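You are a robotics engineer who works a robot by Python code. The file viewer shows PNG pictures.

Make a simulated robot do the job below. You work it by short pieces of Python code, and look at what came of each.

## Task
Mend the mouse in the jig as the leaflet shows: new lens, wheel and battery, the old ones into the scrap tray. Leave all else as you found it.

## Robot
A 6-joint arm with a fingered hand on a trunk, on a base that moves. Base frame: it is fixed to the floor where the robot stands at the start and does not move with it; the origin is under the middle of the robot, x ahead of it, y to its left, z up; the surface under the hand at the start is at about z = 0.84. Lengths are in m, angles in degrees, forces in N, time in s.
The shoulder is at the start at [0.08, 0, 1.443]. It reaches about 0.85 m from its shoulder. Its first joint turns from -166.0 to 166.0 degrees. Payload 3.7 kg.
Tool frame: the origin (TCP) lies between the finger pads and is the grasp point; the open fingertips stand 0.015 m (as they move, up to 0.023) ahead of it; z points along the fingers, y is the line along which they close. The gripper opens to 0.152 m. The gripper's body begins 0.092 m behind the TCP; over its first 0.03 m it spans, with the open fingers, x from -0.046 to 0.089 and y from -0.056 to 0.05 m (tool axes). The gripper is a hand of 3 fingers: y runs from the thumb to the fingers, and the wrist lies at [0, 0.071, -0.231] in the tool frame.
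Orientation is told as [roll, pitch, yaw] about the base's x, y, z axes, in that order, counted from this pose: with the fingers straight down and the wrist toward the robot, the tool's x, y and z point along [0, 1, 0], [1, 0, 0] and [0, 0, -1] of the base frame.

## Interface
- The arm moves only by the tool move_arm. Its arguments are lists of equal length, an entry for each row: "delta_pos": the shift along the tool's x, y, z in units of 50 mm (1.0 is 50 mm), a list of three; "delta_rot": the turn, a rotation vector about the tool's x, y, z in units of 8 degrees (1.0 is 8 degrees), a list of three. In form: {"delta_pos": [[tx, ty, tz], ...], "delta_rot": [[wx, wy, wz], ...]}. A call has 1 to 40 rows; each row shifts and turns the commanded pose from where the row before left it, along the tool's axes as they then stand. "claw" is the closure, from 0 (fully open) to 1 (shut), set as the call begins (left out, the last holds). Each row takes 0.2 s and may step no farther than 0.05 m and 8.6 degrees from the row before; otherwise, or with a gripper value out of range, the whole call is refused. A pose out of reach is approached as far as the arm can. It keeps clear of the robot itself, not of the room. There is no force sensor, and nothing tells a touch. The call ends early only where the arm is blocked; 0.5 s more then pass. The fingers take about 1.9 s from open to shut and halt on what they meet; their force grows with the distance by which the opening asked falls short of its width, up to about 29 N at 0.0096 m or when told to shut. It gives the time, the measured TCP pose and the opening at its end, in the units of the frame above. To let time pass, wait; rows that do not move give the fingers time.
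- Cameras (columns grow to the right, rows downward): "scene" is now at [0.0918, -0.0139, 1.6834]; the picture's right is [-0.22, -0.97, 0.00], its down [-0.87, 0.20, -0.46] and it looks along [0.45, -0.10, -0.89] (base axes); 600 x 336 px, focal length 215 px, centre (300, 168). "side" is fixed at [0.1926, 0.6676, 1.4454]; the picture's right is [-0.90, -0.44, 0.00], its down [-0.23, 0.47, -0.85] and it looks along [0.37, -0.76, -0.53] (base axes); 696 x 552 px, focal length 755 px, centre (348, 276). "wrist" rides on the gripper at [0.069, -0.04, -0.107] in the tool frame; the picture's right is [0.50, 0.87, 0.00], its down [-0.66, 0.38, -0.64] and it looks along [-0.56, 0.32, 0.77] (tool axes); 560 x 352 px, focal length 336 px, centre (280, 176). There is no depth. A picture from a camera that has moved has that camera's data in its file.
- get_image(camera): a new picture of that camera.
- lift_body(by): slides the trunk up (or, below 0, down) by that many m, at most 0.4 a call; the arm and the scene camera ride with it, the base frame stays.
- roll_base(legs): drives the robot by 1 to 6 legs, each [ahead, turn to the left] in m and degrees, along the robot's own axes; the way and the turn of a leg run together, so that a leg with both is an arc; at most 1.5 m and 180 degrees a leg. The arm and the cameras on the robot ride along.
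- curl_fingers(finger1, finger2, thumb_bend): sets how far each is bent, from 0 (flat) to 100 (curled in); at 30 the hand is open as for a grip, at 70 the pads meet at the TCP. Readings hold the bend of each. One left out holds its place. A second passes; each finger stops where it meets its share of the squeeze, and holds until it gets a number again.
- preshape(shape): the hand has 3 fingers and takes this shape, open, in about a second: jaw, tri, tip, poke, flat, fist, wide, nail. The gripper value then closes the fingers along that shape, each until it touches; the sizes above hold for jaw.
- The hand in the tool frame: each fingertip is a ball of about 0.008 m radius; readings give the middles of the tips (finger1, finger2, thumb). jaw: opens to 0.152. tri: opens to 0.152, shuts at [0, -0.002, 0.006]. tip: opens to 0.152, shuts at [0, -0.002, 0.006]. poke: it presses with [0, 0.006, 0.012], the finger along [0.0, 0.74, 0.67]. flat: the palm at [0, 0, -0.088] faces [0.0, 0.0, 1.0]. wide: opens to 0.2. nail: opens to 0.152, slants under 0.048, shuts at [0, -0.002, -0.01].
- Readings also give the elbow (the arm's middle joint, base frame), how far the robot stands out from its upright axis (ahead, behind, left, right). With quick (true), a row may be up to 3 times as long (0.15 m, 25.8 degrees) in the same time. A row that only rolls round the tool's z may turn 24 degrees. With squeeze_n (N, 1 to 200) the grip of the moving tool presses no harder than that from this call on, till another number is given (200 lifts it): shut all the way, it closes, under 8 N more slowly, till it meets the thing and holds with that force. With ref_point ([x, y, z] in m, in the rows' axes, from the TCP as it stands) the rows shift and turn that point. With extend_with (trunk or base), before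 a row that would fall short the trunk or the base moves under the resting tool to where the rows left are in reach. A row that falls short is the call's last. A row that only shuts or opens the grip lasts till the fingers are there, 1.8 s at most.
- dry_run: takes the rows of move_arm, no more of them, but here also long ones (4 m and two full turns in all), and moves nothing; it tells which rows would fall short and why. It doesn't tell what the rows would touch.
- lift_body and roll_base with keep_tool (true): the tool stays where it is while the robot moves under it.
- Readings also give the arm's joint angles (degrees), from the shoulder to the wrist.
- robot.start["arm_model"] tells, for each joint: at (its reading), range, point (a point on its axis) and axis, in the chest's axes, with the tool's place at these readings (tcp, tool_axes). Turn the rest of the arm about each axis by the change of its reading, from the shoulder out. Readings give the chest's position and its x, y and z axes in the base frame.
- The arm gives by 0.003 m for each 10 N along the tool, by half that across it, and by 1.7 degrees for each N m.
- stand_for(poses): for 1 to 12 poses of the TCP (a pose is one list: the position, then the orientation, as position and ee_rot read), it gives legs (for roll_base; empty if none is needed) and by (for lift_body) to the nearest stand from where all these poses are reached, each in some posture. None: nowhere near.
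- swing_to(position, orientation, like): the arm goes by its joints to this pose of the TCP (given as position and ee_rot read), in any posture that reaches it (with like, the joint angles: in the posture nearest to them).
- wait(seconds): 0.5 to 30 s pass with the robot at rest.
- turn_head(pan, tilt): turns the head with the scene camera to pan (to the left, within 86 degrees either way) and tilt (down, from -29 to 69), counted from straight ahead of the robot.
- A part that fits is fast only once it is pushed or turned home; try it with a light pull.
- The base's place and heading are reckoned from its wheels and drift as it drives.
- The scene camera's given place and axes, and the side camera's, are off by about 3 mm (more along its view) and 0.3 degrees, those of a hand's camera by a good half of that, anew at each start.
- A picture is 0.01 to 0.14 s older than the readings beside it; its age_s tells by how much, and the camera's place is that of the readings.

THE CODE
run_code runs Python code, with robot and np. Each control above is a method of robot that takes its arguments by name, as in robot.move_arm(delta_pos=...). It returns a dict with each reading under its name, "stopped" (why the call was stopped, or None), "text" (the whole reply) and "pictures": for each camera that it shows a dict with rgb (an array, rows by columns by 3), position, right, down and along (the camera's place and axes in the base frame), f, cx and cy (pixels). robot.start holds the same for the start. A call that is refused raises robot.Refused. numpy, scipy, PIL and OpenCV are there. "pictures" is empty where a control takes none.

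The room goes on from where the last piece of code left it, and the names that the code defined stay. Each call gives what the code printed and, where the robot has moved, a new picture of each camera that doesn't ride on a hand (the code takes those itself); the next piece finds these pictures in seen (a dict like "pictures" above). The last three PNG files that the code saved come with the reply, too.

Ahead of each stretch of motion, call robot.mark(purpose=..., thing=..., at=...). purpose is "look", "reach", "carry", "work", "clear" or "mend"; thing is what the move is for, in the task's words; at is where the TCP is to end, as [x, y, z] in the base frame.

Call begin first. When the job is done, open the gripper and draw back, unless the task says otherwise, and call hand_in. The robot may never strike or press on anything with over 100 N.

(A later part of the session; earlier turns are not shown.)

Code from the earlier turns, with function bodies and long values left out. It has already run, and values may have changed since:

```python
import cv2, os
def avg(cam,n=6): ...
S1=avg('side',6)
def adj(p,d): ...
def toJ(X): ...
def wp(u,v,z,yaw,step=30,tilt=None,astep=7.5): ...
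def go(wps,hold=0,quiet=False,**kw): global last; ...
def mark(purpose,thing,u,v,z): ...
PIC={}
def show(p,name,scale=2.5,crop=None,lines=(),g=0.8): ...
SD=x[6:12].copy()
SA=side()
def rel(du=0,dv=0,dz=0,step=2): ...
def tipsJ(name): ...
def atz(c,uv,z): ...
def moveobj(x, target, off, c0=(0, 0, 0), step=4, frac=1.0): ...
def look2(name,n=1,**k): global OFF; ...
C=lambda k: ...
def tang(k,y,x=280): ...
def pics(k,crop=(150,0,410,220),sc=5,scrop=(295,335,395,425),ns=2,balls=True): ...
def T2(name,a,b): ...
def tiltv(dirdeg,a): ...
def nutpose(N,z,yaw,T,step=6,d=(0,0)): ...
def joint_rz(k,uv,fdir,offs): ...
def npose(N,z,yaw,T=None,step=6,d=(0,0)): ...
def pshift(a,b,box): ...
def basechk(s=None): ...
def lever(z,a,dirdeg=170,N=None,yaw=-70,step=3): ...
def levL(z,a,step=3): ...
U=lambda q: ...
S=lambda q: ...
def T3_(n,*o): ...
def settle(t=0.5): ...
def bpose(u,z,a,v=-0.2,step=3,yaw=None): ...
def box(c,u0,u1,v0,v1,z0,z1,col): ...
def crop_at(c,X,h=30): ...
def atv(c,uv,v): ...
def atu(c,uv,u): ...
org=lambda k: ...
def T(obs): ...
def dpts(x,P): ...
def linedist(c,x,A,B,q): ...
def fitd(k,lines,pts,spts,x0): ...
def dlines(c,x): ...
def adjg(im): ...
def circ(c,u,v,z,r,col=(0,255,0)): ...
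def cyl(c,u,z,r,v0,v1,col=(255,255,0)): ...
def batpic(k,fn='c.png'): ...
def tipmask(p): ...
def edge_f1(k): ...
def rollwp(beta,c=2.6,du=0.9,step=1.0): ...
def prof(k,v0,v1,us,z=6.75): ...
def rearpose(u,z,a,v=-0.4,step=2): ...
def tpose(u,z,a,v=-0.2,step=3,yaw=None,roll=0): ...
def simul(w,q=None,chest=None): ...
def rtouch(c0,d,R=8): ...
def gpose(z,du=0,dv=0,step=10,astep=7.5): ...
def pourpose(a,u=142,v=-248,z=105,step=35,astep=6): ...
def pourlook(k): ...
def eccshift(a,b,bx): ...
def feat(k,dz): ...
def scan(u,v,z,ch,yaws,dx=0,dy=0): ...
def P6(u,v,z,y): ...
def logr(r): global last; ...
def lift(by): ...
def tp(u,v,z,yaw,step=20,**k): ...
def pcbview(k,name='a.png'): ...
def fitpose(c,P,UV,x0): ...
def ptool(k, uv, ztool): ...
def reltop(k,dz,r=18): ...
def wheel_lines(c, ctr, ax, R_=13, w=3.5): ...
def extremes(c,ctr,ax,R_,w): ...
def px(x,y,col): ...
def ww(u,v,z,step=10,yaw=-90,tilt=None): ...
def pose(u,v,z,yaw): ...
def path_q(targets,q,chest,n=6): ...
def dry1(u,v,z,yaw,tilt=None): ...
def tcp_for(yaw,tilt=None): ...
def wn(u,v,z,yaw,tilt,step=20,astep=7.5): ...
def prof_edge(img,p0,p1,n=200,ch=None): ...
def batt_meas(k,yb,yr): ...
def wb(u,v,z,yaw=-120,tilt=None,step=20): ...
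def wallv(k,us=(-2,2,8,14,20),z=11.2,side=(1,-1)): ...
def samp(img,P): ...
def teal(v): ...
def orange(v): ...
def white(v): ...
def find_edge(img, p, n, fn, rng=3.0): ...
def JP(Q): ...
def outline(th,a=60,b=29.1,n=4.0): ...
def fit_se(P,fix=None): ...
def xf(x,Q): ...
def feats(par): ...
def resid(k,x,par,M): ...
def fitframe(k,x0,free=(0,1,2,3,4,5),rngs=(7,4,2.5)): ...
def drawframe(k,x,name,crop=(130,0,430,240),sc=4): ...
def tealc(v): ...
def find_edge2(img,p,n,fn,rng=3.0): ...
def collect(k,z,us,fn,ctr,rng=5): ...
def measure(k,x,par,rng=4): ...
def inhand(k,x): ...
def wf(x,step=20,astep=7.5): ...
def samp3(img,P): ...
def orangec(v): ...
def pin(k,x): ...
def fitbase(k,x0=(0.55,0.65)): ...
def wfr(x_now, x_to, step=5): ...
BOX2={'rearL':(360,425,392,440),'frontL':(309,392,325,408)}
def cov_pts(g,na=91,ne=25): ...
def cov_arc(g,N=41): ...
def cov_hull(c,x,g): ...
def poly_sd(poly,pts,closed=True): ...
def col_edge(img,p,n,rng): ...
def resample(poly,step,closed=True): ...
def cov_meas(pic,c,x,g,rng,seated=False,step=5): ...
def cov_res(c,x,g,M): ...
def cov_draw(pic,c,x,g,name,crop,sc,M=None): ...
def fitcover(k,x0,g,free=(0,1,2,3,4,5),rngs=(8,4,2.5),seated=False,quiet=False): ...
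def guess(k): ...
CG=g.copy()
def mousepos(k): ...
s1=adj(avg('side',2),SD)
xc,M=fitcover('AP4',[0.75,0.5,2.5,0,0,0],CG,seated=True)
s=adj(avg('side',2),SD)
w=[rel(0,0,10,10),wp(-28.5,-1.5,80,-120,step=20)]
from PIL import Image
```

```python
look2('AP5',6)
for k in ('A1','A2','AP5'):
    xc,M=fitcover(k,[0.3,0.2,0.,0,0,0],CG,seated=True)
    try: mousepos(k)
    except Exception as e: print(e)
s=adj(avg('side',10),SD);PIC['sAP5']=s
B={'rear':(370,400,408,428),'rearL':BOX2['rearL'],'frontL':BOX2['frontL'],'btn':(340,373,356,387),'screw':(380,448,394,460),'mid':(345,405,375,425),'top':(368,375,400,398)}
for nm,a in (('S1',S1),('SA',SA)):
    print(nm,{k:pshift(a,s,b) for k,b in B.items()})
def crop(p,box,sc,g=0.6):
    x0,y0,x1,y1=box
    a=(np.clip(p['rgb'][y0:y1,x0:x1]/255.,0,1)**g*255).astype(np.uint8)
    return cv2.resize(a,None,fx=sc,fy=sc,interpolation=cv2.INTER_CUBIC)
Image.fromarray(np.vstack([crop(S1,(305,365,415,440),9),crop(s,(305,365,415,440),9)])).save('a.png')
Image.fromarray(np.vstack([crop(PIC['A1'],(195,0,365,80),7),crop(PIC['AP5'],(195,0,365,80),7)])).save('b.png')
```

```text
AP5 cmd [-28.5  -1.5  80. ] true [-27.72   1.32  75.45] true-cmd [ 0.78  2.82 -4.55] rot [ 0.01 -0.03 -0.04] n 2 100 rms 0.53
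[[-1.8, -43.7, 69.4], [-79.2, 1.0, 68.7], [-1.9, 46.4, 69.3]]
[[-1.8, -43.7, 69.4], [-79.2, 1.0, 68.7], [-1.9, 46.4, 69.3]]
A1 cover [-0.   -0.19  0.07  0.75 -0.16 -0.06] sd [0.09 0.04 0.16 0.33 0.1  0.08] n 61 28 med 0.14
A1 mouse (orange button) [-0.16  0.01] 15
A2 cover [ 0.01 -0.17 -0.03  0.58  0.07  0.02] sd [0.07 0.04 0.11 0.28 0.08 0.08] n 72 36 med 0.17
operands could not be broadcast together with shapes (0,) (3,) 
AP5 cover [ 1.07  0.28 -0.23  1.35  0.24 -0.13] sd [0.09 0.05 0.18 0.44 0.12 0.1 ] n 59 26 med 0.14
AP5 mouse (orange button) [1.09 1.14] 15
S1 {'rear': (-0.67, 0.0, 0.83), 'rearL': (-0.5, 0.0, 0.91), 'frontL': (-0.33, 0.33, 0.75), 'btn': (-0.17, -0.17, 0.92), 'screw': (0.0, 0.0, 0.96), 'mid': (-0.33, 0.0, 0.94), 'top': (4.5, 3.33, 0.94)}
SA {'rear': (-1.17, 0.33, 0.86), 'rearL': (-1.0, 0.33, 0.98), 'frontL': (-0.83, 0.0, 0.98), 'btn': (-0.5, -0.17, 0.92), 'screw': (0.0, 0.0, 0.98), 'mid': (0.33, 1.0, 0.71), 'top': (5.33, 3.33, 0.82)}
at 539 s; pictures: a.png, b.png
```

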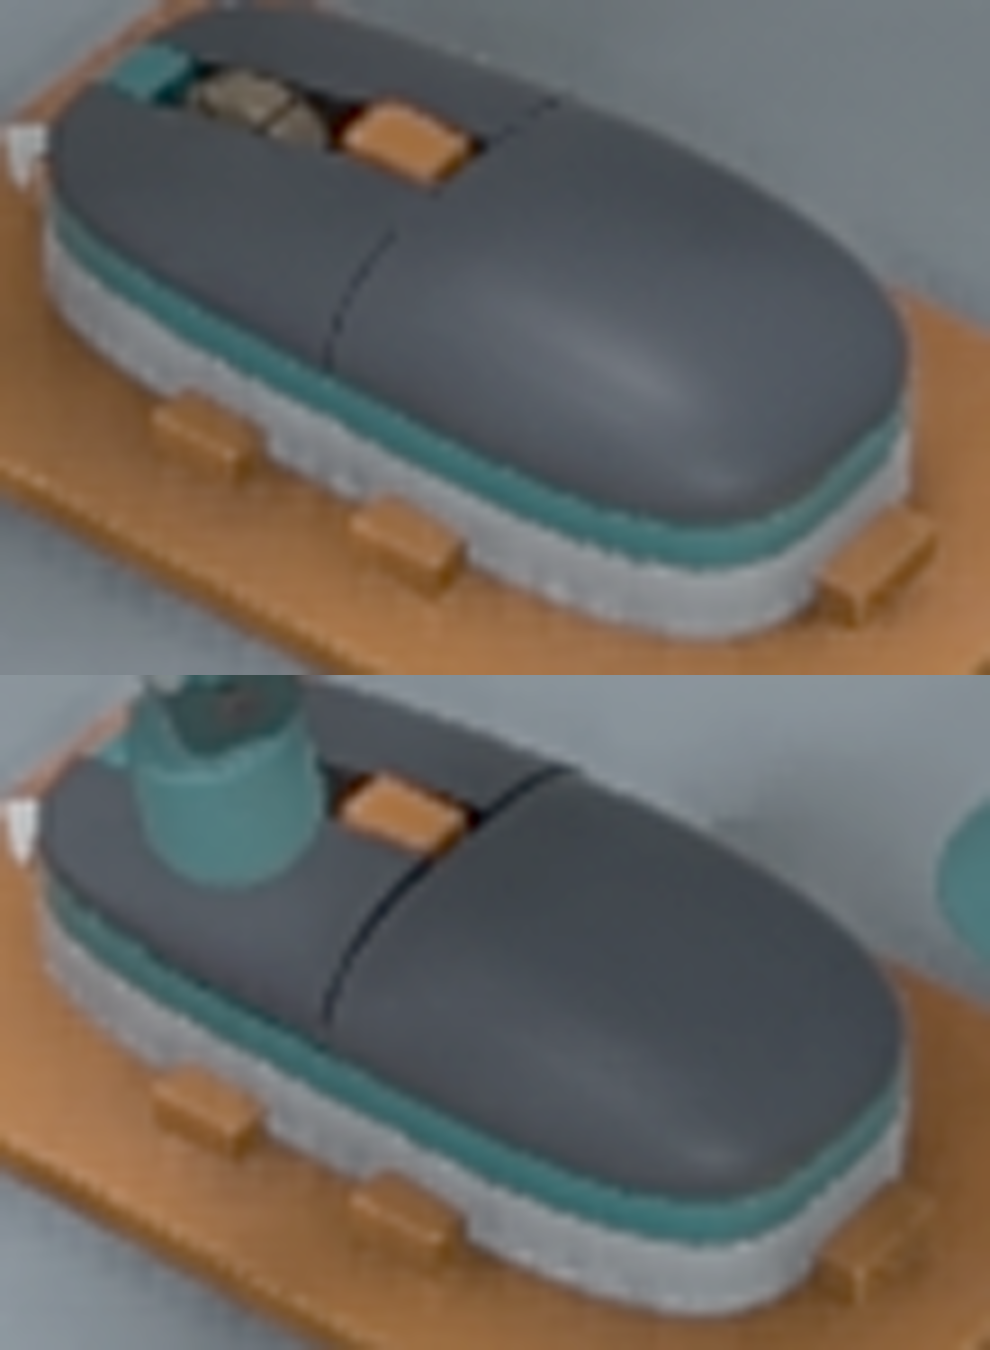

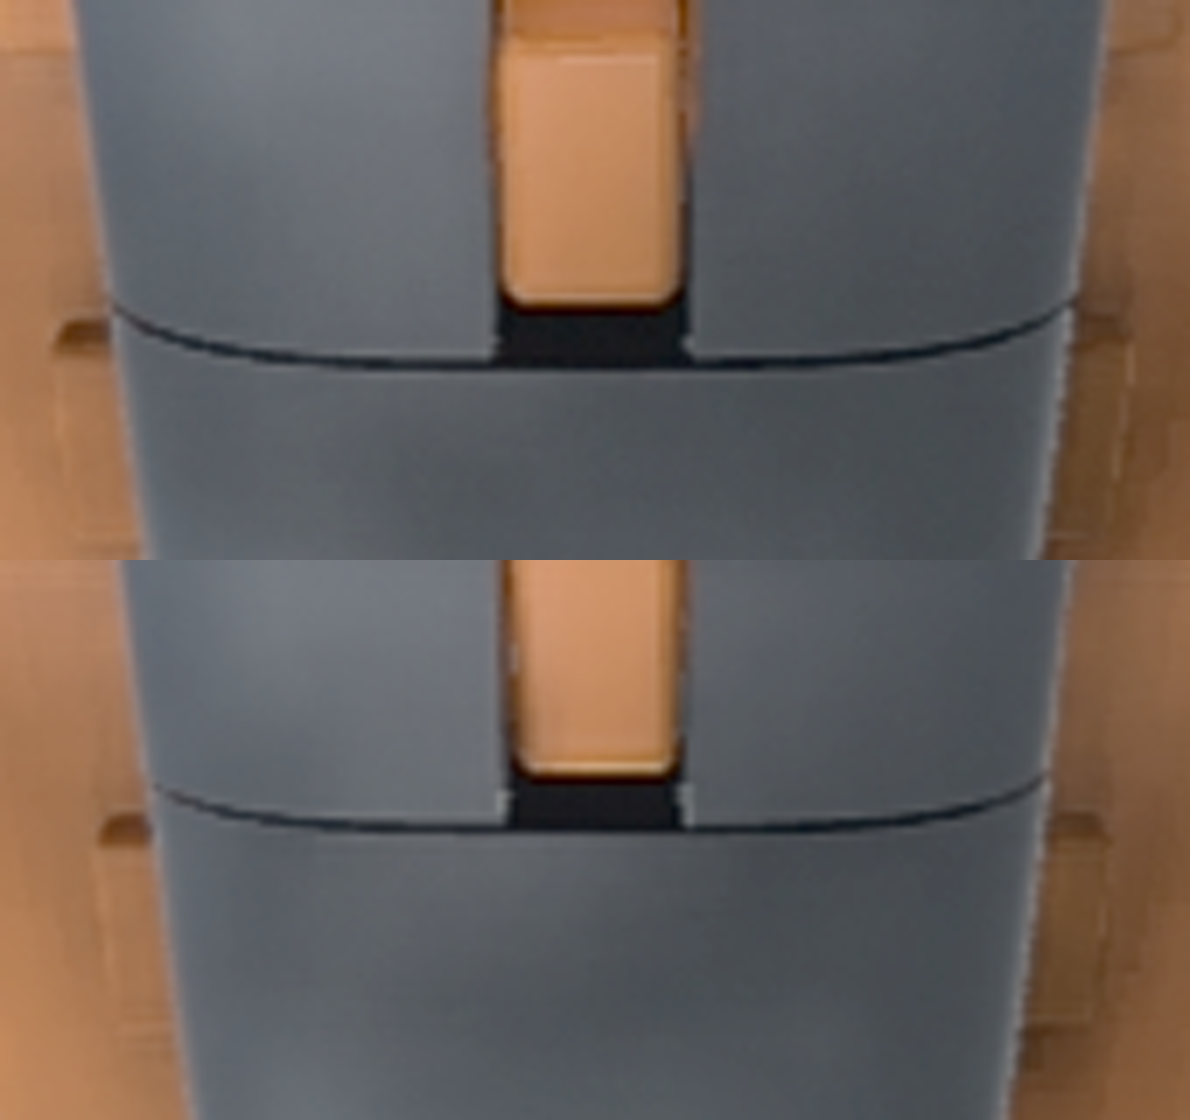

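```python
mark('clear','mouse',15,-1.5,190)
r=go([wp(15,-1.5,104,-120,step=20)],claw=0.0)
look2('AQ1',4)
xc,M=fitcover('AQ1',[0.8,0.3,0.,0,0,0],CG,seated=True)
pics('AQ1',crop=(130,0,430,280),sc=4,scrop=(295,330,435,460),balls=False)
```

```text
t 539.8 stop None | cmdJ [ 15.   -1.5 104. ] measJ [17.1  0.9 99.9] rot err [ 0.1 -0.1 -0.1] 
  grip 0.1502 tip bend [30.0, 29.0, 31.0] tip r [84.3 84.4 83.8] tip z [6.  5.7 5.5] 
  q [-0.6, 18.6, 0.0, 111.3, 28.8, -99.1, 145.0] chest [0.0001, 0.0002, 1.3523]
AQ1 cmd [ 15.   -1.5 104. ] true [ 15.32   1.32 100.23] true-cmd [ 0.32  2.82 -3.77] rot [-0.01  0.02 -0.06] n 2 102 rms 0.42
[[57.0, -72.0, 94.2], [-69.1, 2.1, 94.6], [57.5, 73.7, 94.7]]
[[57.0, -72.0, 94.2], [-69.1, 2.1, 94.6], [57.5, 73.7, 94.7]]
AQ1 cover [ 0.67  0.06  0.16  1.67 -0.14 -0.52] sd [0.24 0.07 0.37 0.5  0.18 0.15] n 43 15 med 0.17
at 540 s; pictures: scene, side, a.png, b.png
```

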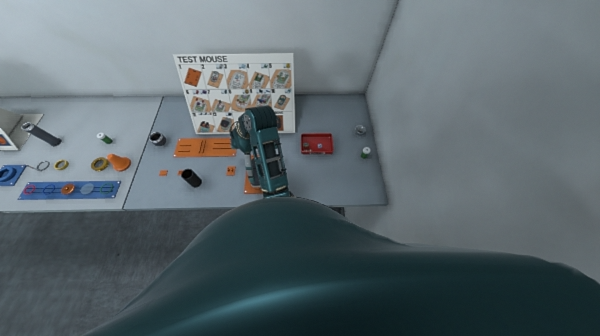

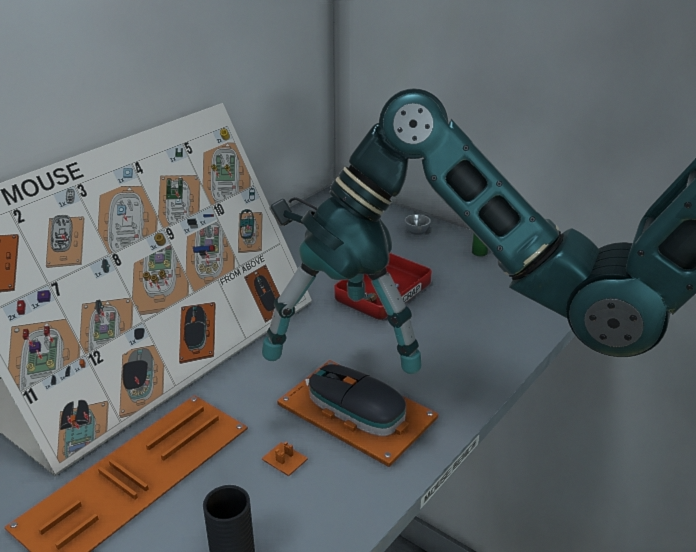

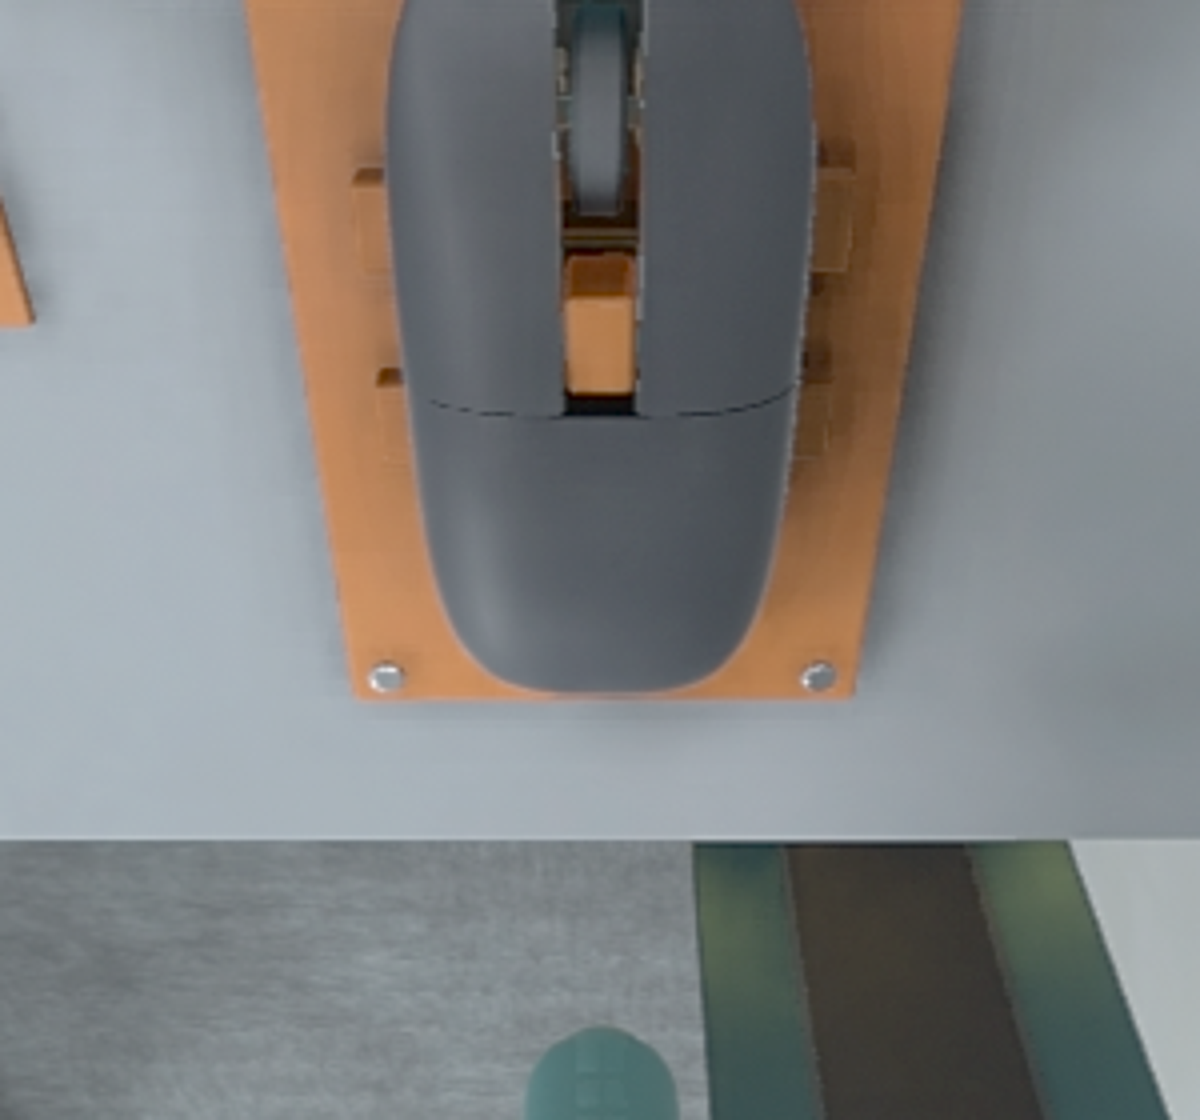

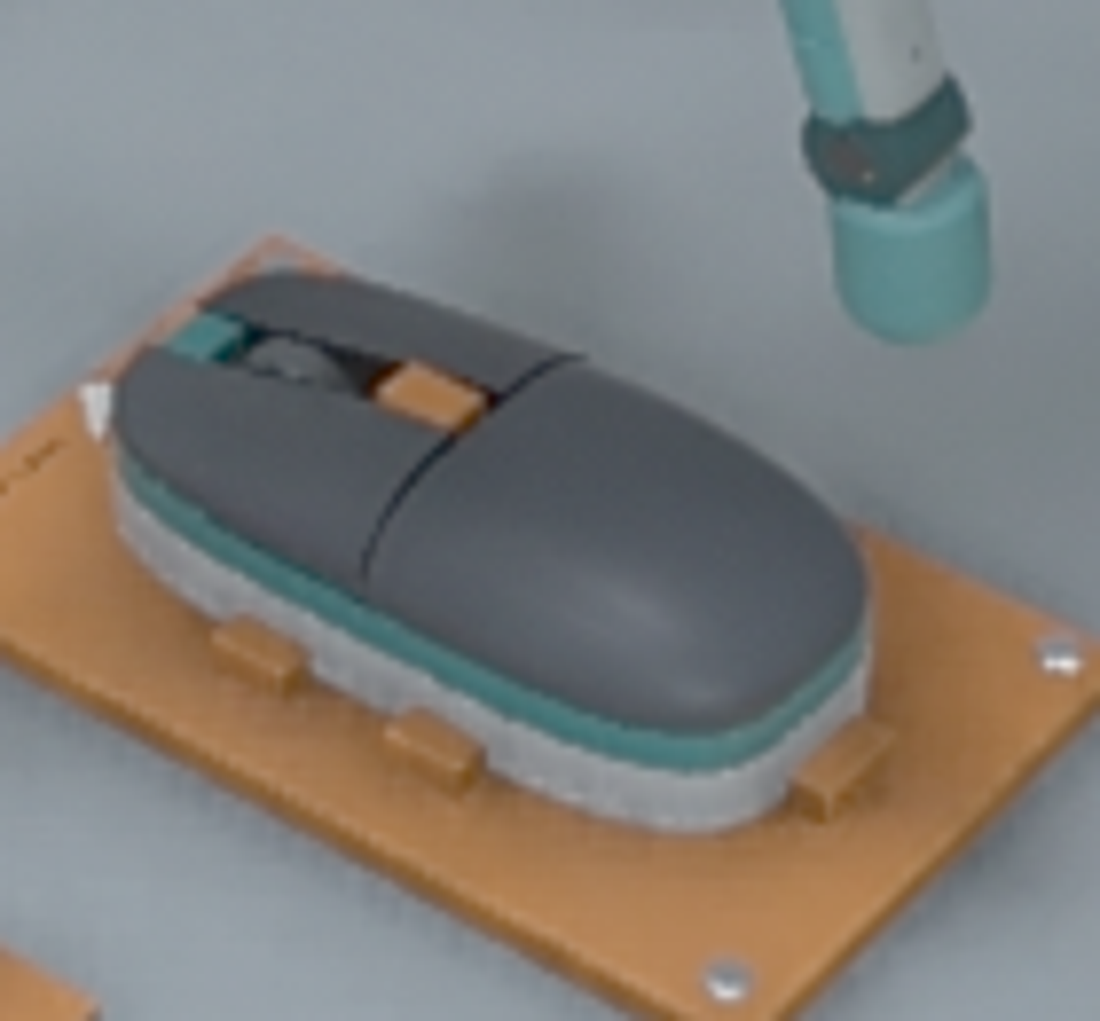

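```python
s=adj(avg('side',12),SD);PIC['sAQ1']=s
box=(305,358,385,415)
a=crop(S1,box,14,0.5);b=crop(s,box,14,0.5)
for im in (a,b):
    for x in range(0,im.shape[1],140): im[:,x]=(255,255,0)
    for y in range(0,im.shape[0],140): im[y,:]=(255,255,0)
Image.fromarray(np.vstack([a,b])).save('a.png')
B={'rearL':BOX2['rearL'],'frontL':BOX2['frontL'],'btn':(340,373,359,387),'teal':(314,367,328,378),'Rbtn_far':(335,360,360,374),'cov_far':(372,372,402,395),'Lbtn_low':(318,392,338,406)}
print({k:pshift(S1,s,b) for k,b in B.items()})
print([k for k in PIC if k.startswith('s')][:60])
```

```text
{'rearL': (-0.33, 0.0, 0.96), 'frontL': (-0.33, 0.33, 0.89), 'btn': (-0.5, -0.17, 0.97), 'teal': (-0.5, 0.0, 0.93), 'Rbtn_far': (7.0, 2.0, 0.96), 'cov_far': (-0.17, 0.17, 0.99), 'Lbtn_low': (-2.0, -0.83, 0.99)}
['sJ1', 'sJ7', 'sJ8', 'sK0', 'sK1', 'sK2', 'sK3', 'sK4', 'sK5', 'sK6', 'sK8', 'sK9', 'sL0', 'sL1', 'sL2', 'sL5', 'sL6', 'sL7', 'sM0', 'sM1', 'sM3', 'sM5', 'sLens', 'sN0', 'sN1', 'sN3', 'sN5', 'sN8', 'sN9', 'sO0', 'sO1', 'sO2', 'sO3', 'sP0', 'sP1', 'sQ0', 'sQ1', 'sQ3', 'sQ4', 'sQ5', 'sQ6', 'sQ8', 'sR0', 'sR2', 'sR4', 'sR5', 'sR6', 'sR7', 'sR8', 'sR9', 'sS0', 'sS3', 'sS5', 'sS6', 'sS7', 'sS9', 'sT0', 'sT2', 'sT3', 'sT5']
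at 540 s; pictures: a.png
```

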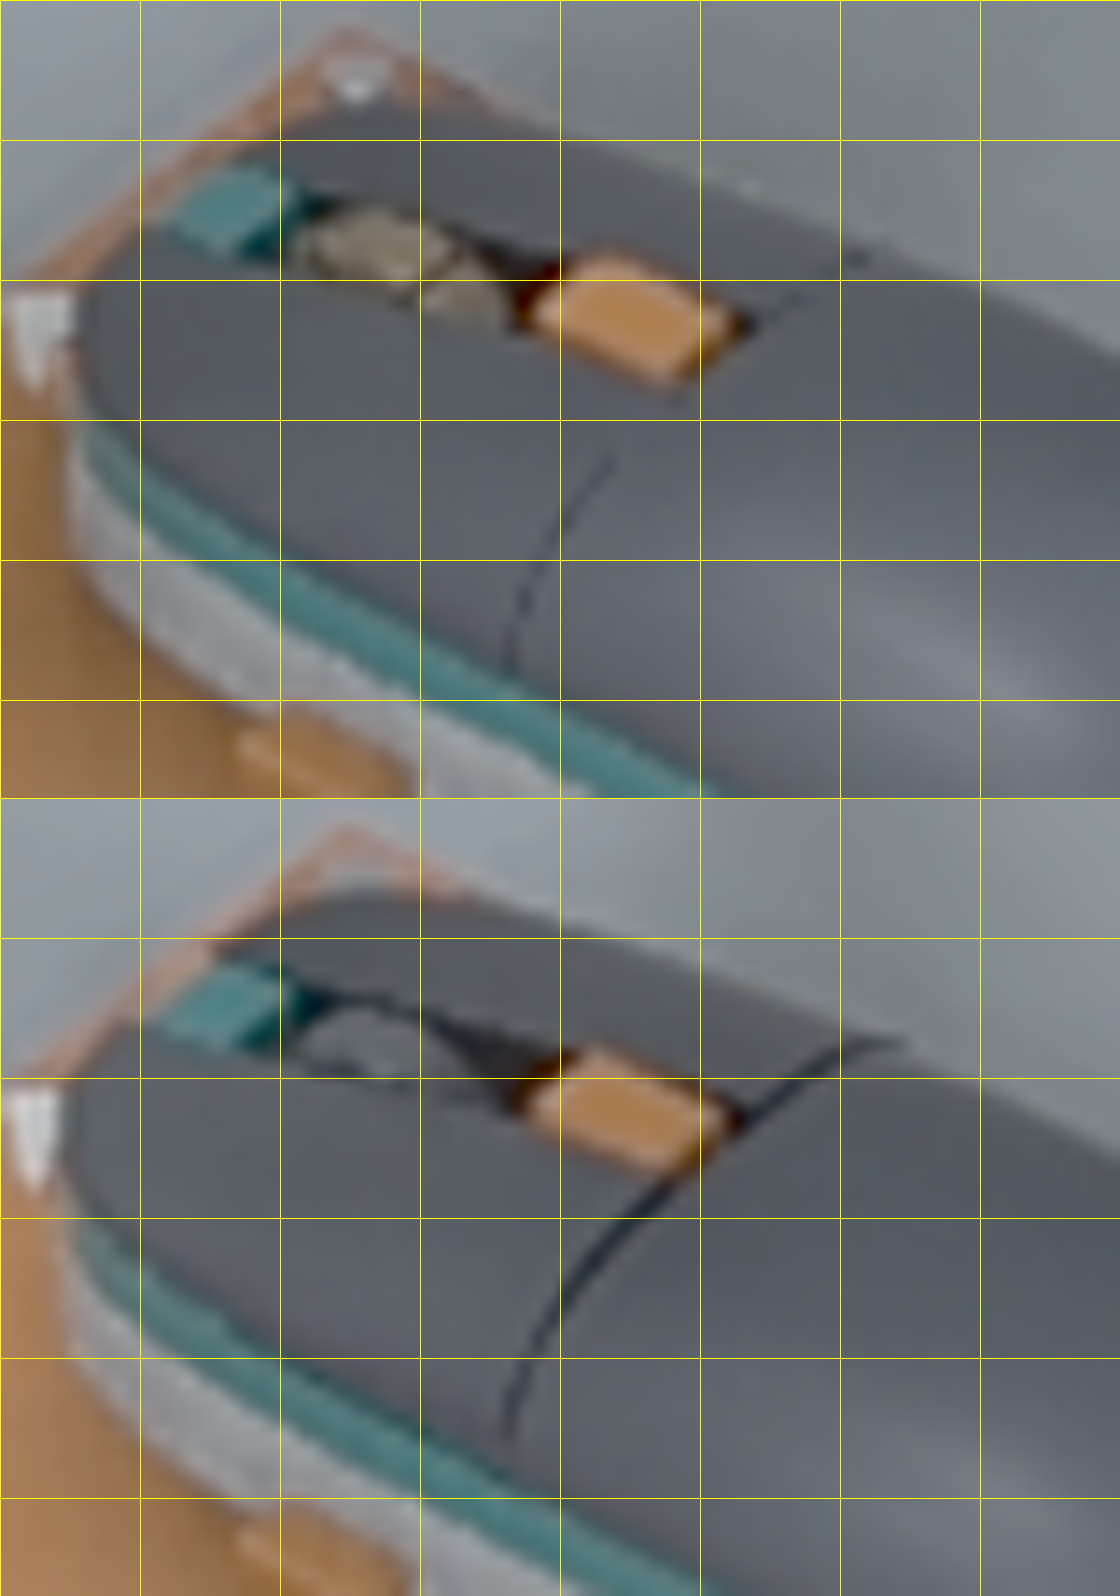

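```python
ks=list(PIC.keys());print(len(ks));print(ks)
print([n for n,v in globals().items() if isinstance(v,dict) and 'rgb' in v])
```

```text
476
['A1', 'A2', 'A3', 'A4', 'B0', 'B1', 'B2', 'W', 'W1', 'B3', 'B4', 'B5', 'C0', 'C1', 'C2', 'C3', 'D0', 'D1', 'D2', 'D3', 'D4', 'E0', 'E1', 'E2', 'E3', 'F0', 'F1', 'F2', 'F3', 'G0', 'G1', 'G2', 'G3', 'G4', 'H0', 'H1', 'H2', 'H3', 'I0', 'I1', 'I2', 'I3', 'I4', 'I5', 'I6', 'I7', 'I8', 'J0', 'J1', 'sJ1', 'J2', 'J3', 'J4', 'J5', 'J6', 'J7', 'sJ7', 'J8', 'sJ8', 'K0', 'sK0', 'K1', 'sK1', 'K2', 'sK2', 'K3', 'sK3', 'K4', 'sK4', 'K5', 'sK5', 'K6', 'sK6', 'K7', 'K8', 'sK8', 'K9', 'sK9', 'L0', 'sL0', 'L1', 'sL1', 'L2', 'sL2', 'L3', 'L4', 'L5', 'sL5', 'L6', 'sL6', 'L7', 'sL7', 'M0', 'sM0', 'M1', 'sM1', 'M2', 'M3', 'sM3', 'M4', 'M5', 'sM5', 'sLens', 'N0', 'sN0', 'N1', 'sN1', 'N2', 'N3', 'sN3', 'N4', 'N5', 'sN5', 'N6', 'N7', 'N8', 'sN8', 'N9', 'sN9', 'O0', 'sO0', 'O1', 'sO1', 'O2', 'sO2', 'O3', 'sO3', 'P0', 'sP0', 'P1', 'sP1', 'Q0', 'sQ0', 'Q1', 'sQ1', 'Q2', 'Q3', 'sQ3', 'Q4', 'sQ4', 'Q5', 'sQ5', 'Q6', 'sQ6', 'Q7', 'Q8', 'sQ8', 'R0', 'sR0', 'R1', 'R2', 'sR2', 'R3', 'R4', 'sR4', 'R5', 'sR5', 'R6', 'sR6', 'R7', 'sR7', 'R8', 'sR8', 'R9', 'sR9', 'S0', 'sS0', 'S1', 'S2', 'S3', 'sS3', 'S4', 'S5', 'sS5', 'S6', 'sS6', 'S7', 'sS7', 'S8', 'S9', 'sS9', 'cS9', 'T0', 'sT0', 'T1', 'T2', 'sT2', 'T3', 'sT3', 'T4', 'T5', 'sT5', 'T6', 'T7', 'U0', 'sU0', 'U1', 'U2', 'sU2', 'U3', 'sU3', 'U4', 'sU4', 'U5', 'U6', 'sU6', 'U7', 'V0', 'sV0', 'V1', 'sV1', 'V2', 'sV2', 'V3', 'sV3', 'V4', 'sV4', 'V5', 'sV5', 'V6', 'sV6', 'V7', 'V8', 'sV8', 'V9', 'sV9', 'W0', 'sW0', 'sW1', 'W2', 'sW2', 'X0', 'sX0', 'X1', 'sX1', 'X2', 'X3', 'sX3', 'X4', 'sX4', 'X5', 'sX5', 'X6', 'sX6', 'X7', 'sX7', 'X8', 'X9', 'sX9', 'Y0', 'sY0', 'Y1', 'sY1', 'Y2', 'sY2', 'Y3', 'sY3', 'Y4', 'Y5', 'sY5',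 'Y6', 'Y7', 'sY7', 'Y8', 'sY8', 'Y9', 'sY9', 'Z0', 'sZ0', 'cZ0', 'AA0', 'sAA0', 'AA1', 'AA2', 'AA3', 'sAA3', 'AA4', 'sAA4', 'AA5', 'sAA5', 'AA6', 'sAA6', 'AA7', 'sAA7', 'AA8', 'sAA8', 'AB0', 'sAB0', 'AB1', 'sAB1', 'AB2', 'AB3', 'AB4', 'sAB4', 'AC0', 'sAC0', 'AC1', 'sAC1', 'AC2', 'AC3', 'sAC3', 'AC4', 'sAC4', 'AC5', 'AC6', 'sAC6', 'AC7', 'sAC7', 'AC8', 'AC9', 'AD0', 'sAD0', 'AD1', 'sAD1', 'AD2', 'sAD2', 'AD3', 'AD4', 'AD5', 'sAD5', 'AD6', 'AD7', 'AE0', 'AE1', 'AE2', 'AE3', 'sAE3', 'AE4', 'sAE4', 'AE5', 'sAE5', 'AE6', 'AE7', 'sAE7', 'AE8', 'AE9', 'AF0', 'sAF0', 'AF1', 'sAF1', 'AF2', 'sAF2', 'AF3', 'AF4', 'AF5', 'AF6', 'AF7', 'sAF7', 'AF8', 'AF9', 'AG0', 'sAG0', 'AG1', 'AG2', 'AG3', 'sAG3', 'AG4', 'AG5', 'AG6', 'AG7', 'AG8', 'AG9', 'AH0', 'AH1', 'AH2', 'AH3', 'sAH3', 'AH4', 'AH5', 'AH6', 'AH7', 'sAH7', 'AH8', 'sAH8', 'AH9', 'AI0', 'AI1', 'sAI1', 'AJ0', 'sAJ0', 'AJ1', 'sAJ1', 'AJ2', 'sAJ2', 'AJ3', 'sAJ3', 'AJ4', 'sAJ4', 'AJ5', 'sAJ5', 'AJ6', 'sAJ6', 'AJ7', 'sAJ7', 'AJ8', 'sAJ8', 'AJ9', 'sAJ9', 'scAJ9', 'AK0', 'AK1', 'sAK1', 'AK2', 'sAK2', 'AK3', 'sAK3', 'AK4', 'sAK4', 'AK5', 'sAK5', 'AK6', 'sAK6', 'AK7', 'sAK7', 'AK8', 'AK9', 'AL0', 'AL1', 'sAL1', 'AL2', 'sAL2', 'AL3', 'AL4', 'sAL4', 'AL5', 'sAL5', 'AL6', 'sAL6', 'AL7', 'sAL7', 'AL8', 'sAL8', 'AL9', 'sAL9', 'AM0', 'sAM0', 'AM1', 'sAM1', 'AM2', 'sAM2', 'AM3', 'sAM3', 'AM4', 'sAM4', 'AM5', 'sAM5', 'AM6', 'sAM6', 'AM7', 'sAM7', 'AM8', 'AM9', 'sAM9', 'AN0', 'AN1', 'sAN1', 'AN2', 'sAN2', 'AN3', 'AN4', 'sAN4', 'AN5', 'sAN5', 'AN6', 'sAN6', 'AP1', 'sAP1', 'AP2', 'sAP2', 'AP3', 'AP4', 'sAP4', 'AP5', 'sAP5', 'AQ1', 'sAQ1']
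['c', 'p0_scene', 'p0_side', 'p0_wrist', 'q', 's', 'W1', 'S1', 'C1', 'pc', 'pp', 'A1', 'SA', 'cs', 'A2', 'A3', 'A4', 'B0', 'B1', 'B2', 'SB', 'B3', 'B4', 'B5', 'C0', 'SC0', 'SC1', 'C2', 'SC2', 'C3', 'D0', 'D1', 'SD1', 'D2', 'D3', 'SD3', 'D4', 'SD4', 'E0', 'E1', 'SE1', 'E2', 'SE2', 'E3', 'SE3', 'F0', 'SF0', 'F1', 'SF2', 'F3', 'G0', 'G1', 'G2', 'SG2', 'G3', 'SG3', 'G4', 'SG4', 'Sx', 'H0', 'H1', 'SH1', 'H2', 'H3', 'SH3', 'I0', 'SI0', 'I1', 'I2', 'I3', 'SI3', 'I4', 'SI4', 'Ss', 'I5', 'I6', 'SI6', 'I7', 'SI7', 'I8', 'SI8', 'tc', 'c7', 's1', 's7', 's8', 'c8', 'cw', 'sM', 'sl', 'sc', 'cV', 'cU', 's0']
at 540 s; pictures: none, as the robot has not moved
```

```python
def sheet(items,file,ncol=3,box=None,sc=1,g=0.6):
    ims=[]
    for nm,p in items:
        b=box or (0,0,p['rgb'].shape[1],p['rgb'].shape[0])
        im=crop(p,b,sc,g).copy();cv2.putText(im,nm,(5,22),cv2.FONT_HERSHEY_SIMPLEX,0.8,(255,255,0),2);ims.append(im)
    while len(ims)%ncol: ims.append(np.zeros_like(ims[0]))
    Image.fromarray(np.vstack([np.hstack(ims[i:i+ncol]) for i in range(0,len(ims),ncol)])).save(file)
sheet([(k,PIC[k]) for k in ['A3','A4','B0','B1','B2','B3','B4','B5','C0','C1','C2','C3']],'a.png',3)
sheet([(k,PIC[k]) for k in ['AL2','AL4','AL6','AL8','AM0','AM1','AM2','AM3','AM4','AM5','AM6','AM7']],'b.png',3)
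```

```text
at 540 s; pictures: a.png, b.png
```

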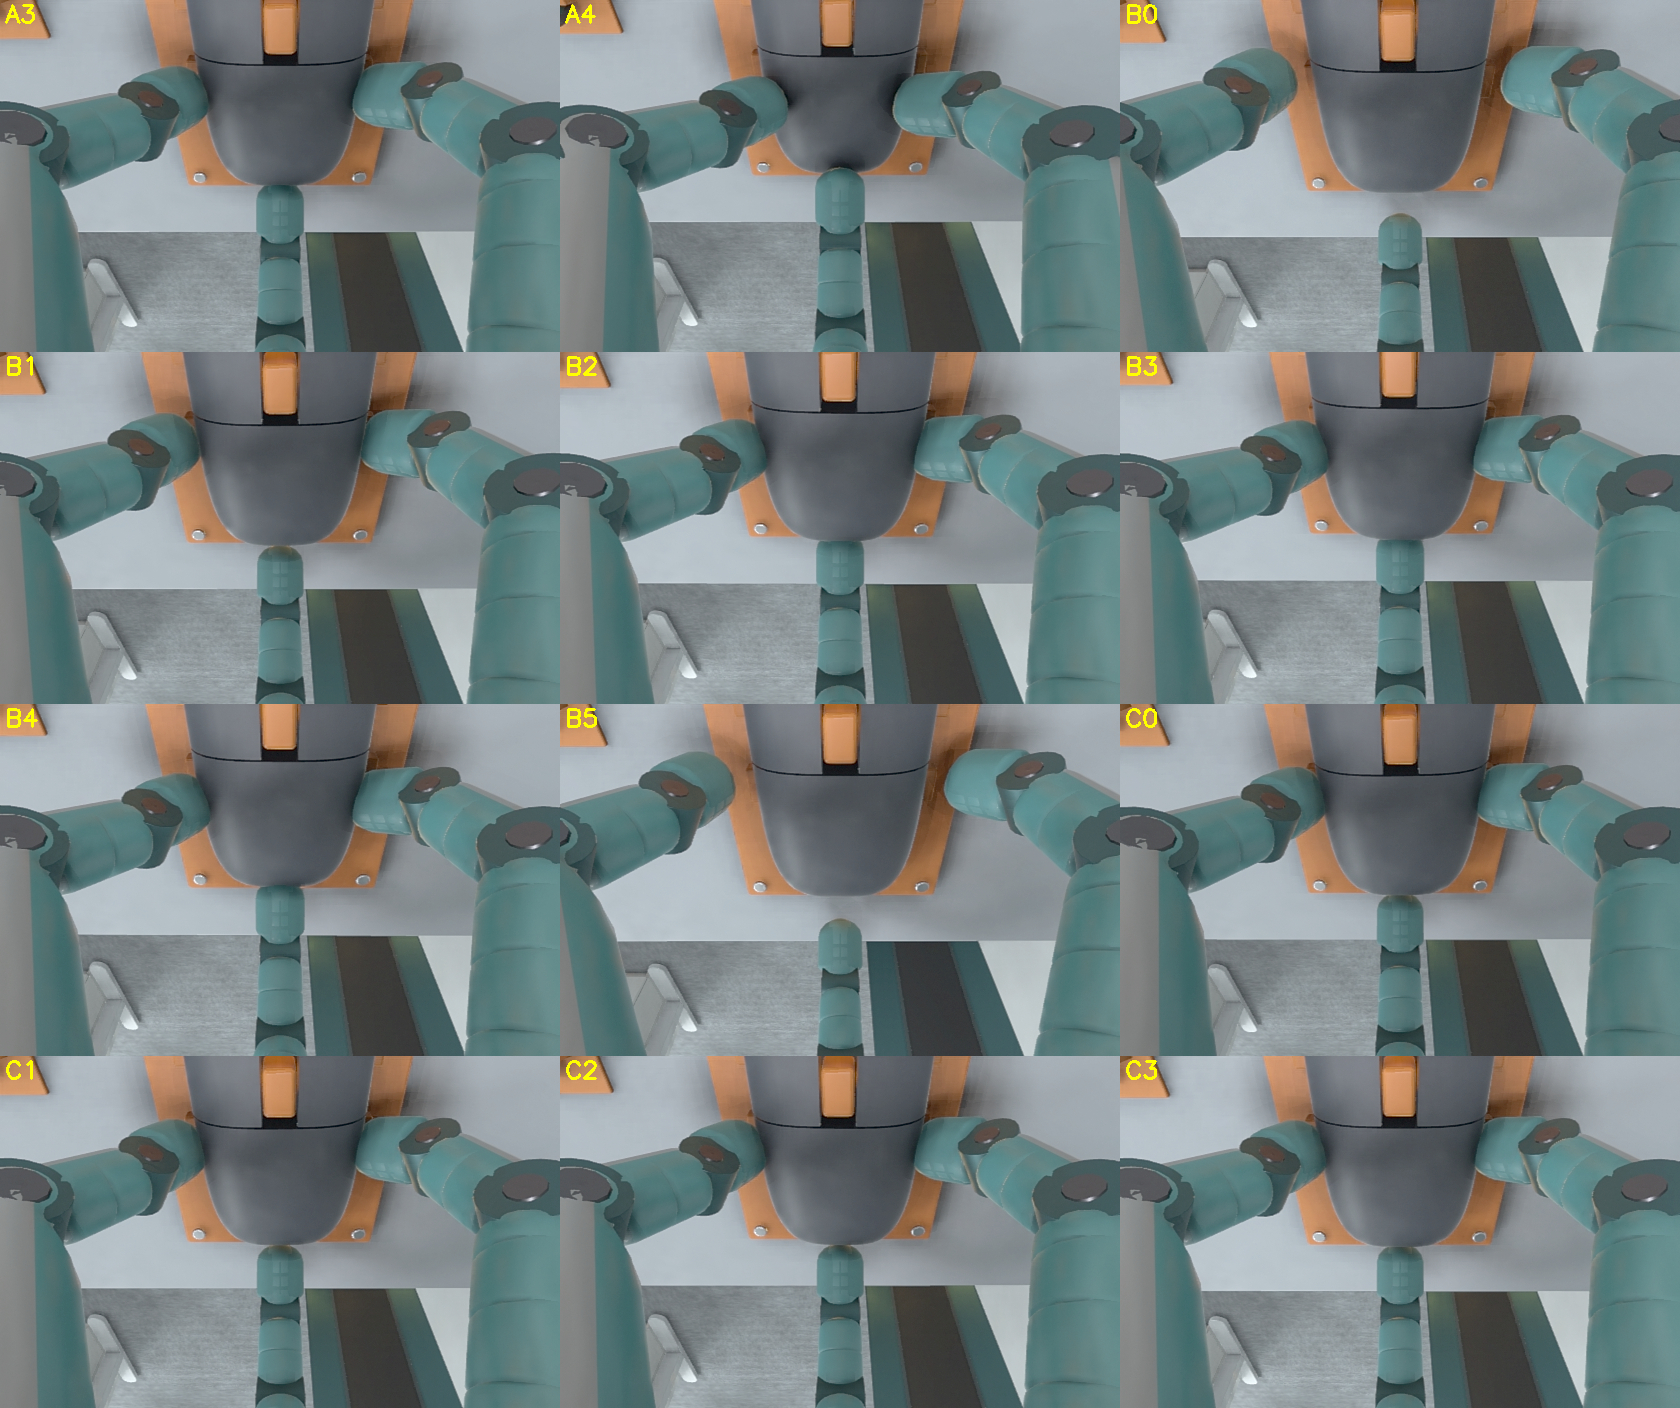

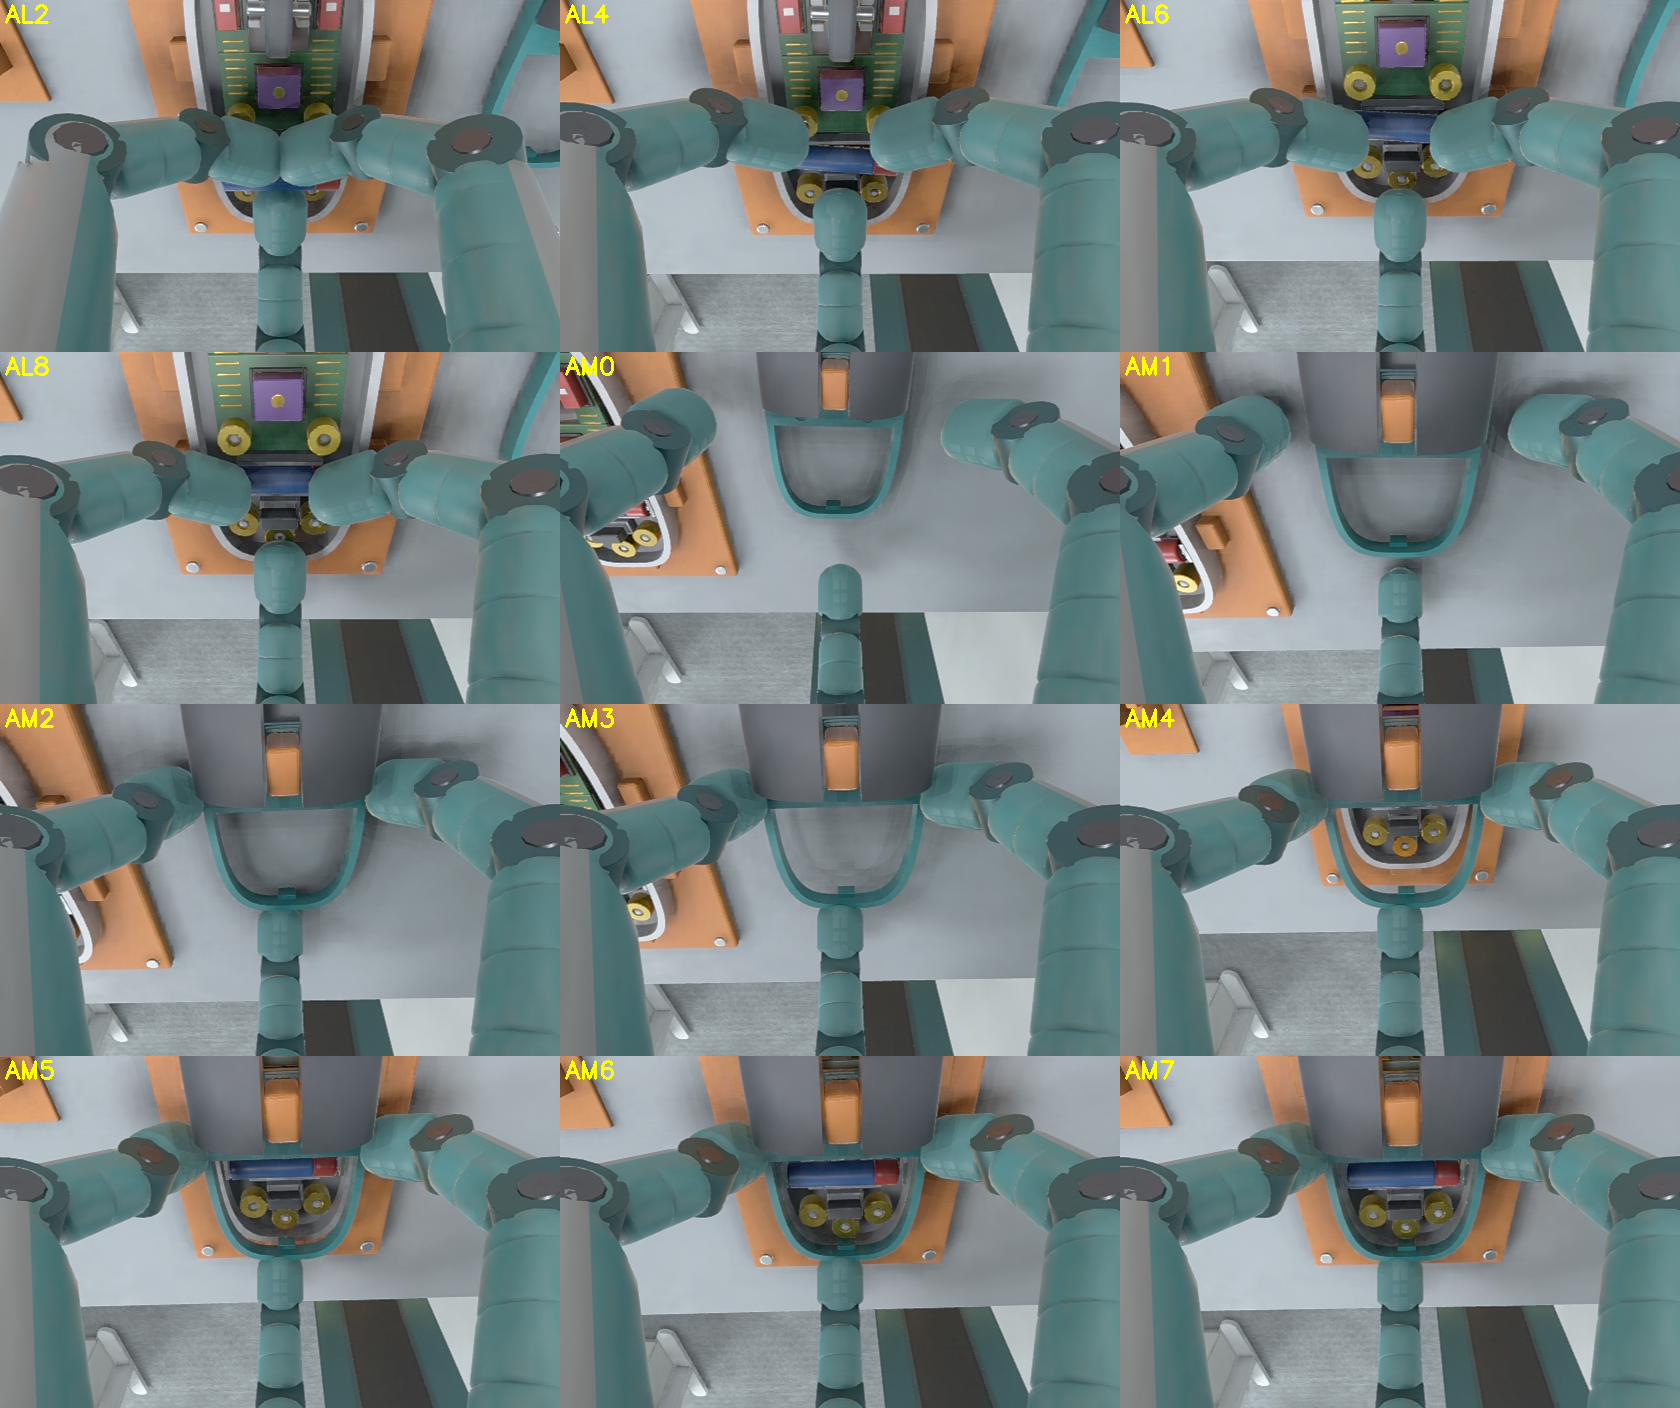

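```python
G_=globals()
it=[(k,G_[k]) for k in ['S1','SC1','SD1','SD3','SD4','SE1','SE2','SE3','SF0','SF2','SG2','SG3']]
sheet(it,'a.png',3,box=(298,350,418,445),sc=4.5)
it=[(k,PIC[k]) for k in ['sAM4','sAM5','sAM6','sAM7','sAM9','sAN1','sAN2','sAN4','sAN5','sAN6','sAP5','sAQ1']]
sheet(it,'b.png',3,box=(298,350,418,445),sc=4.5)
sheet([(k,PIC[k]) for k in ['D0','D1','D2','D3','D4','E0','E1','E2','E3','F0','F1','F2']],'c.png',3)
```

```text
at 540 s; pictures: a.png, b.png, c.png
```

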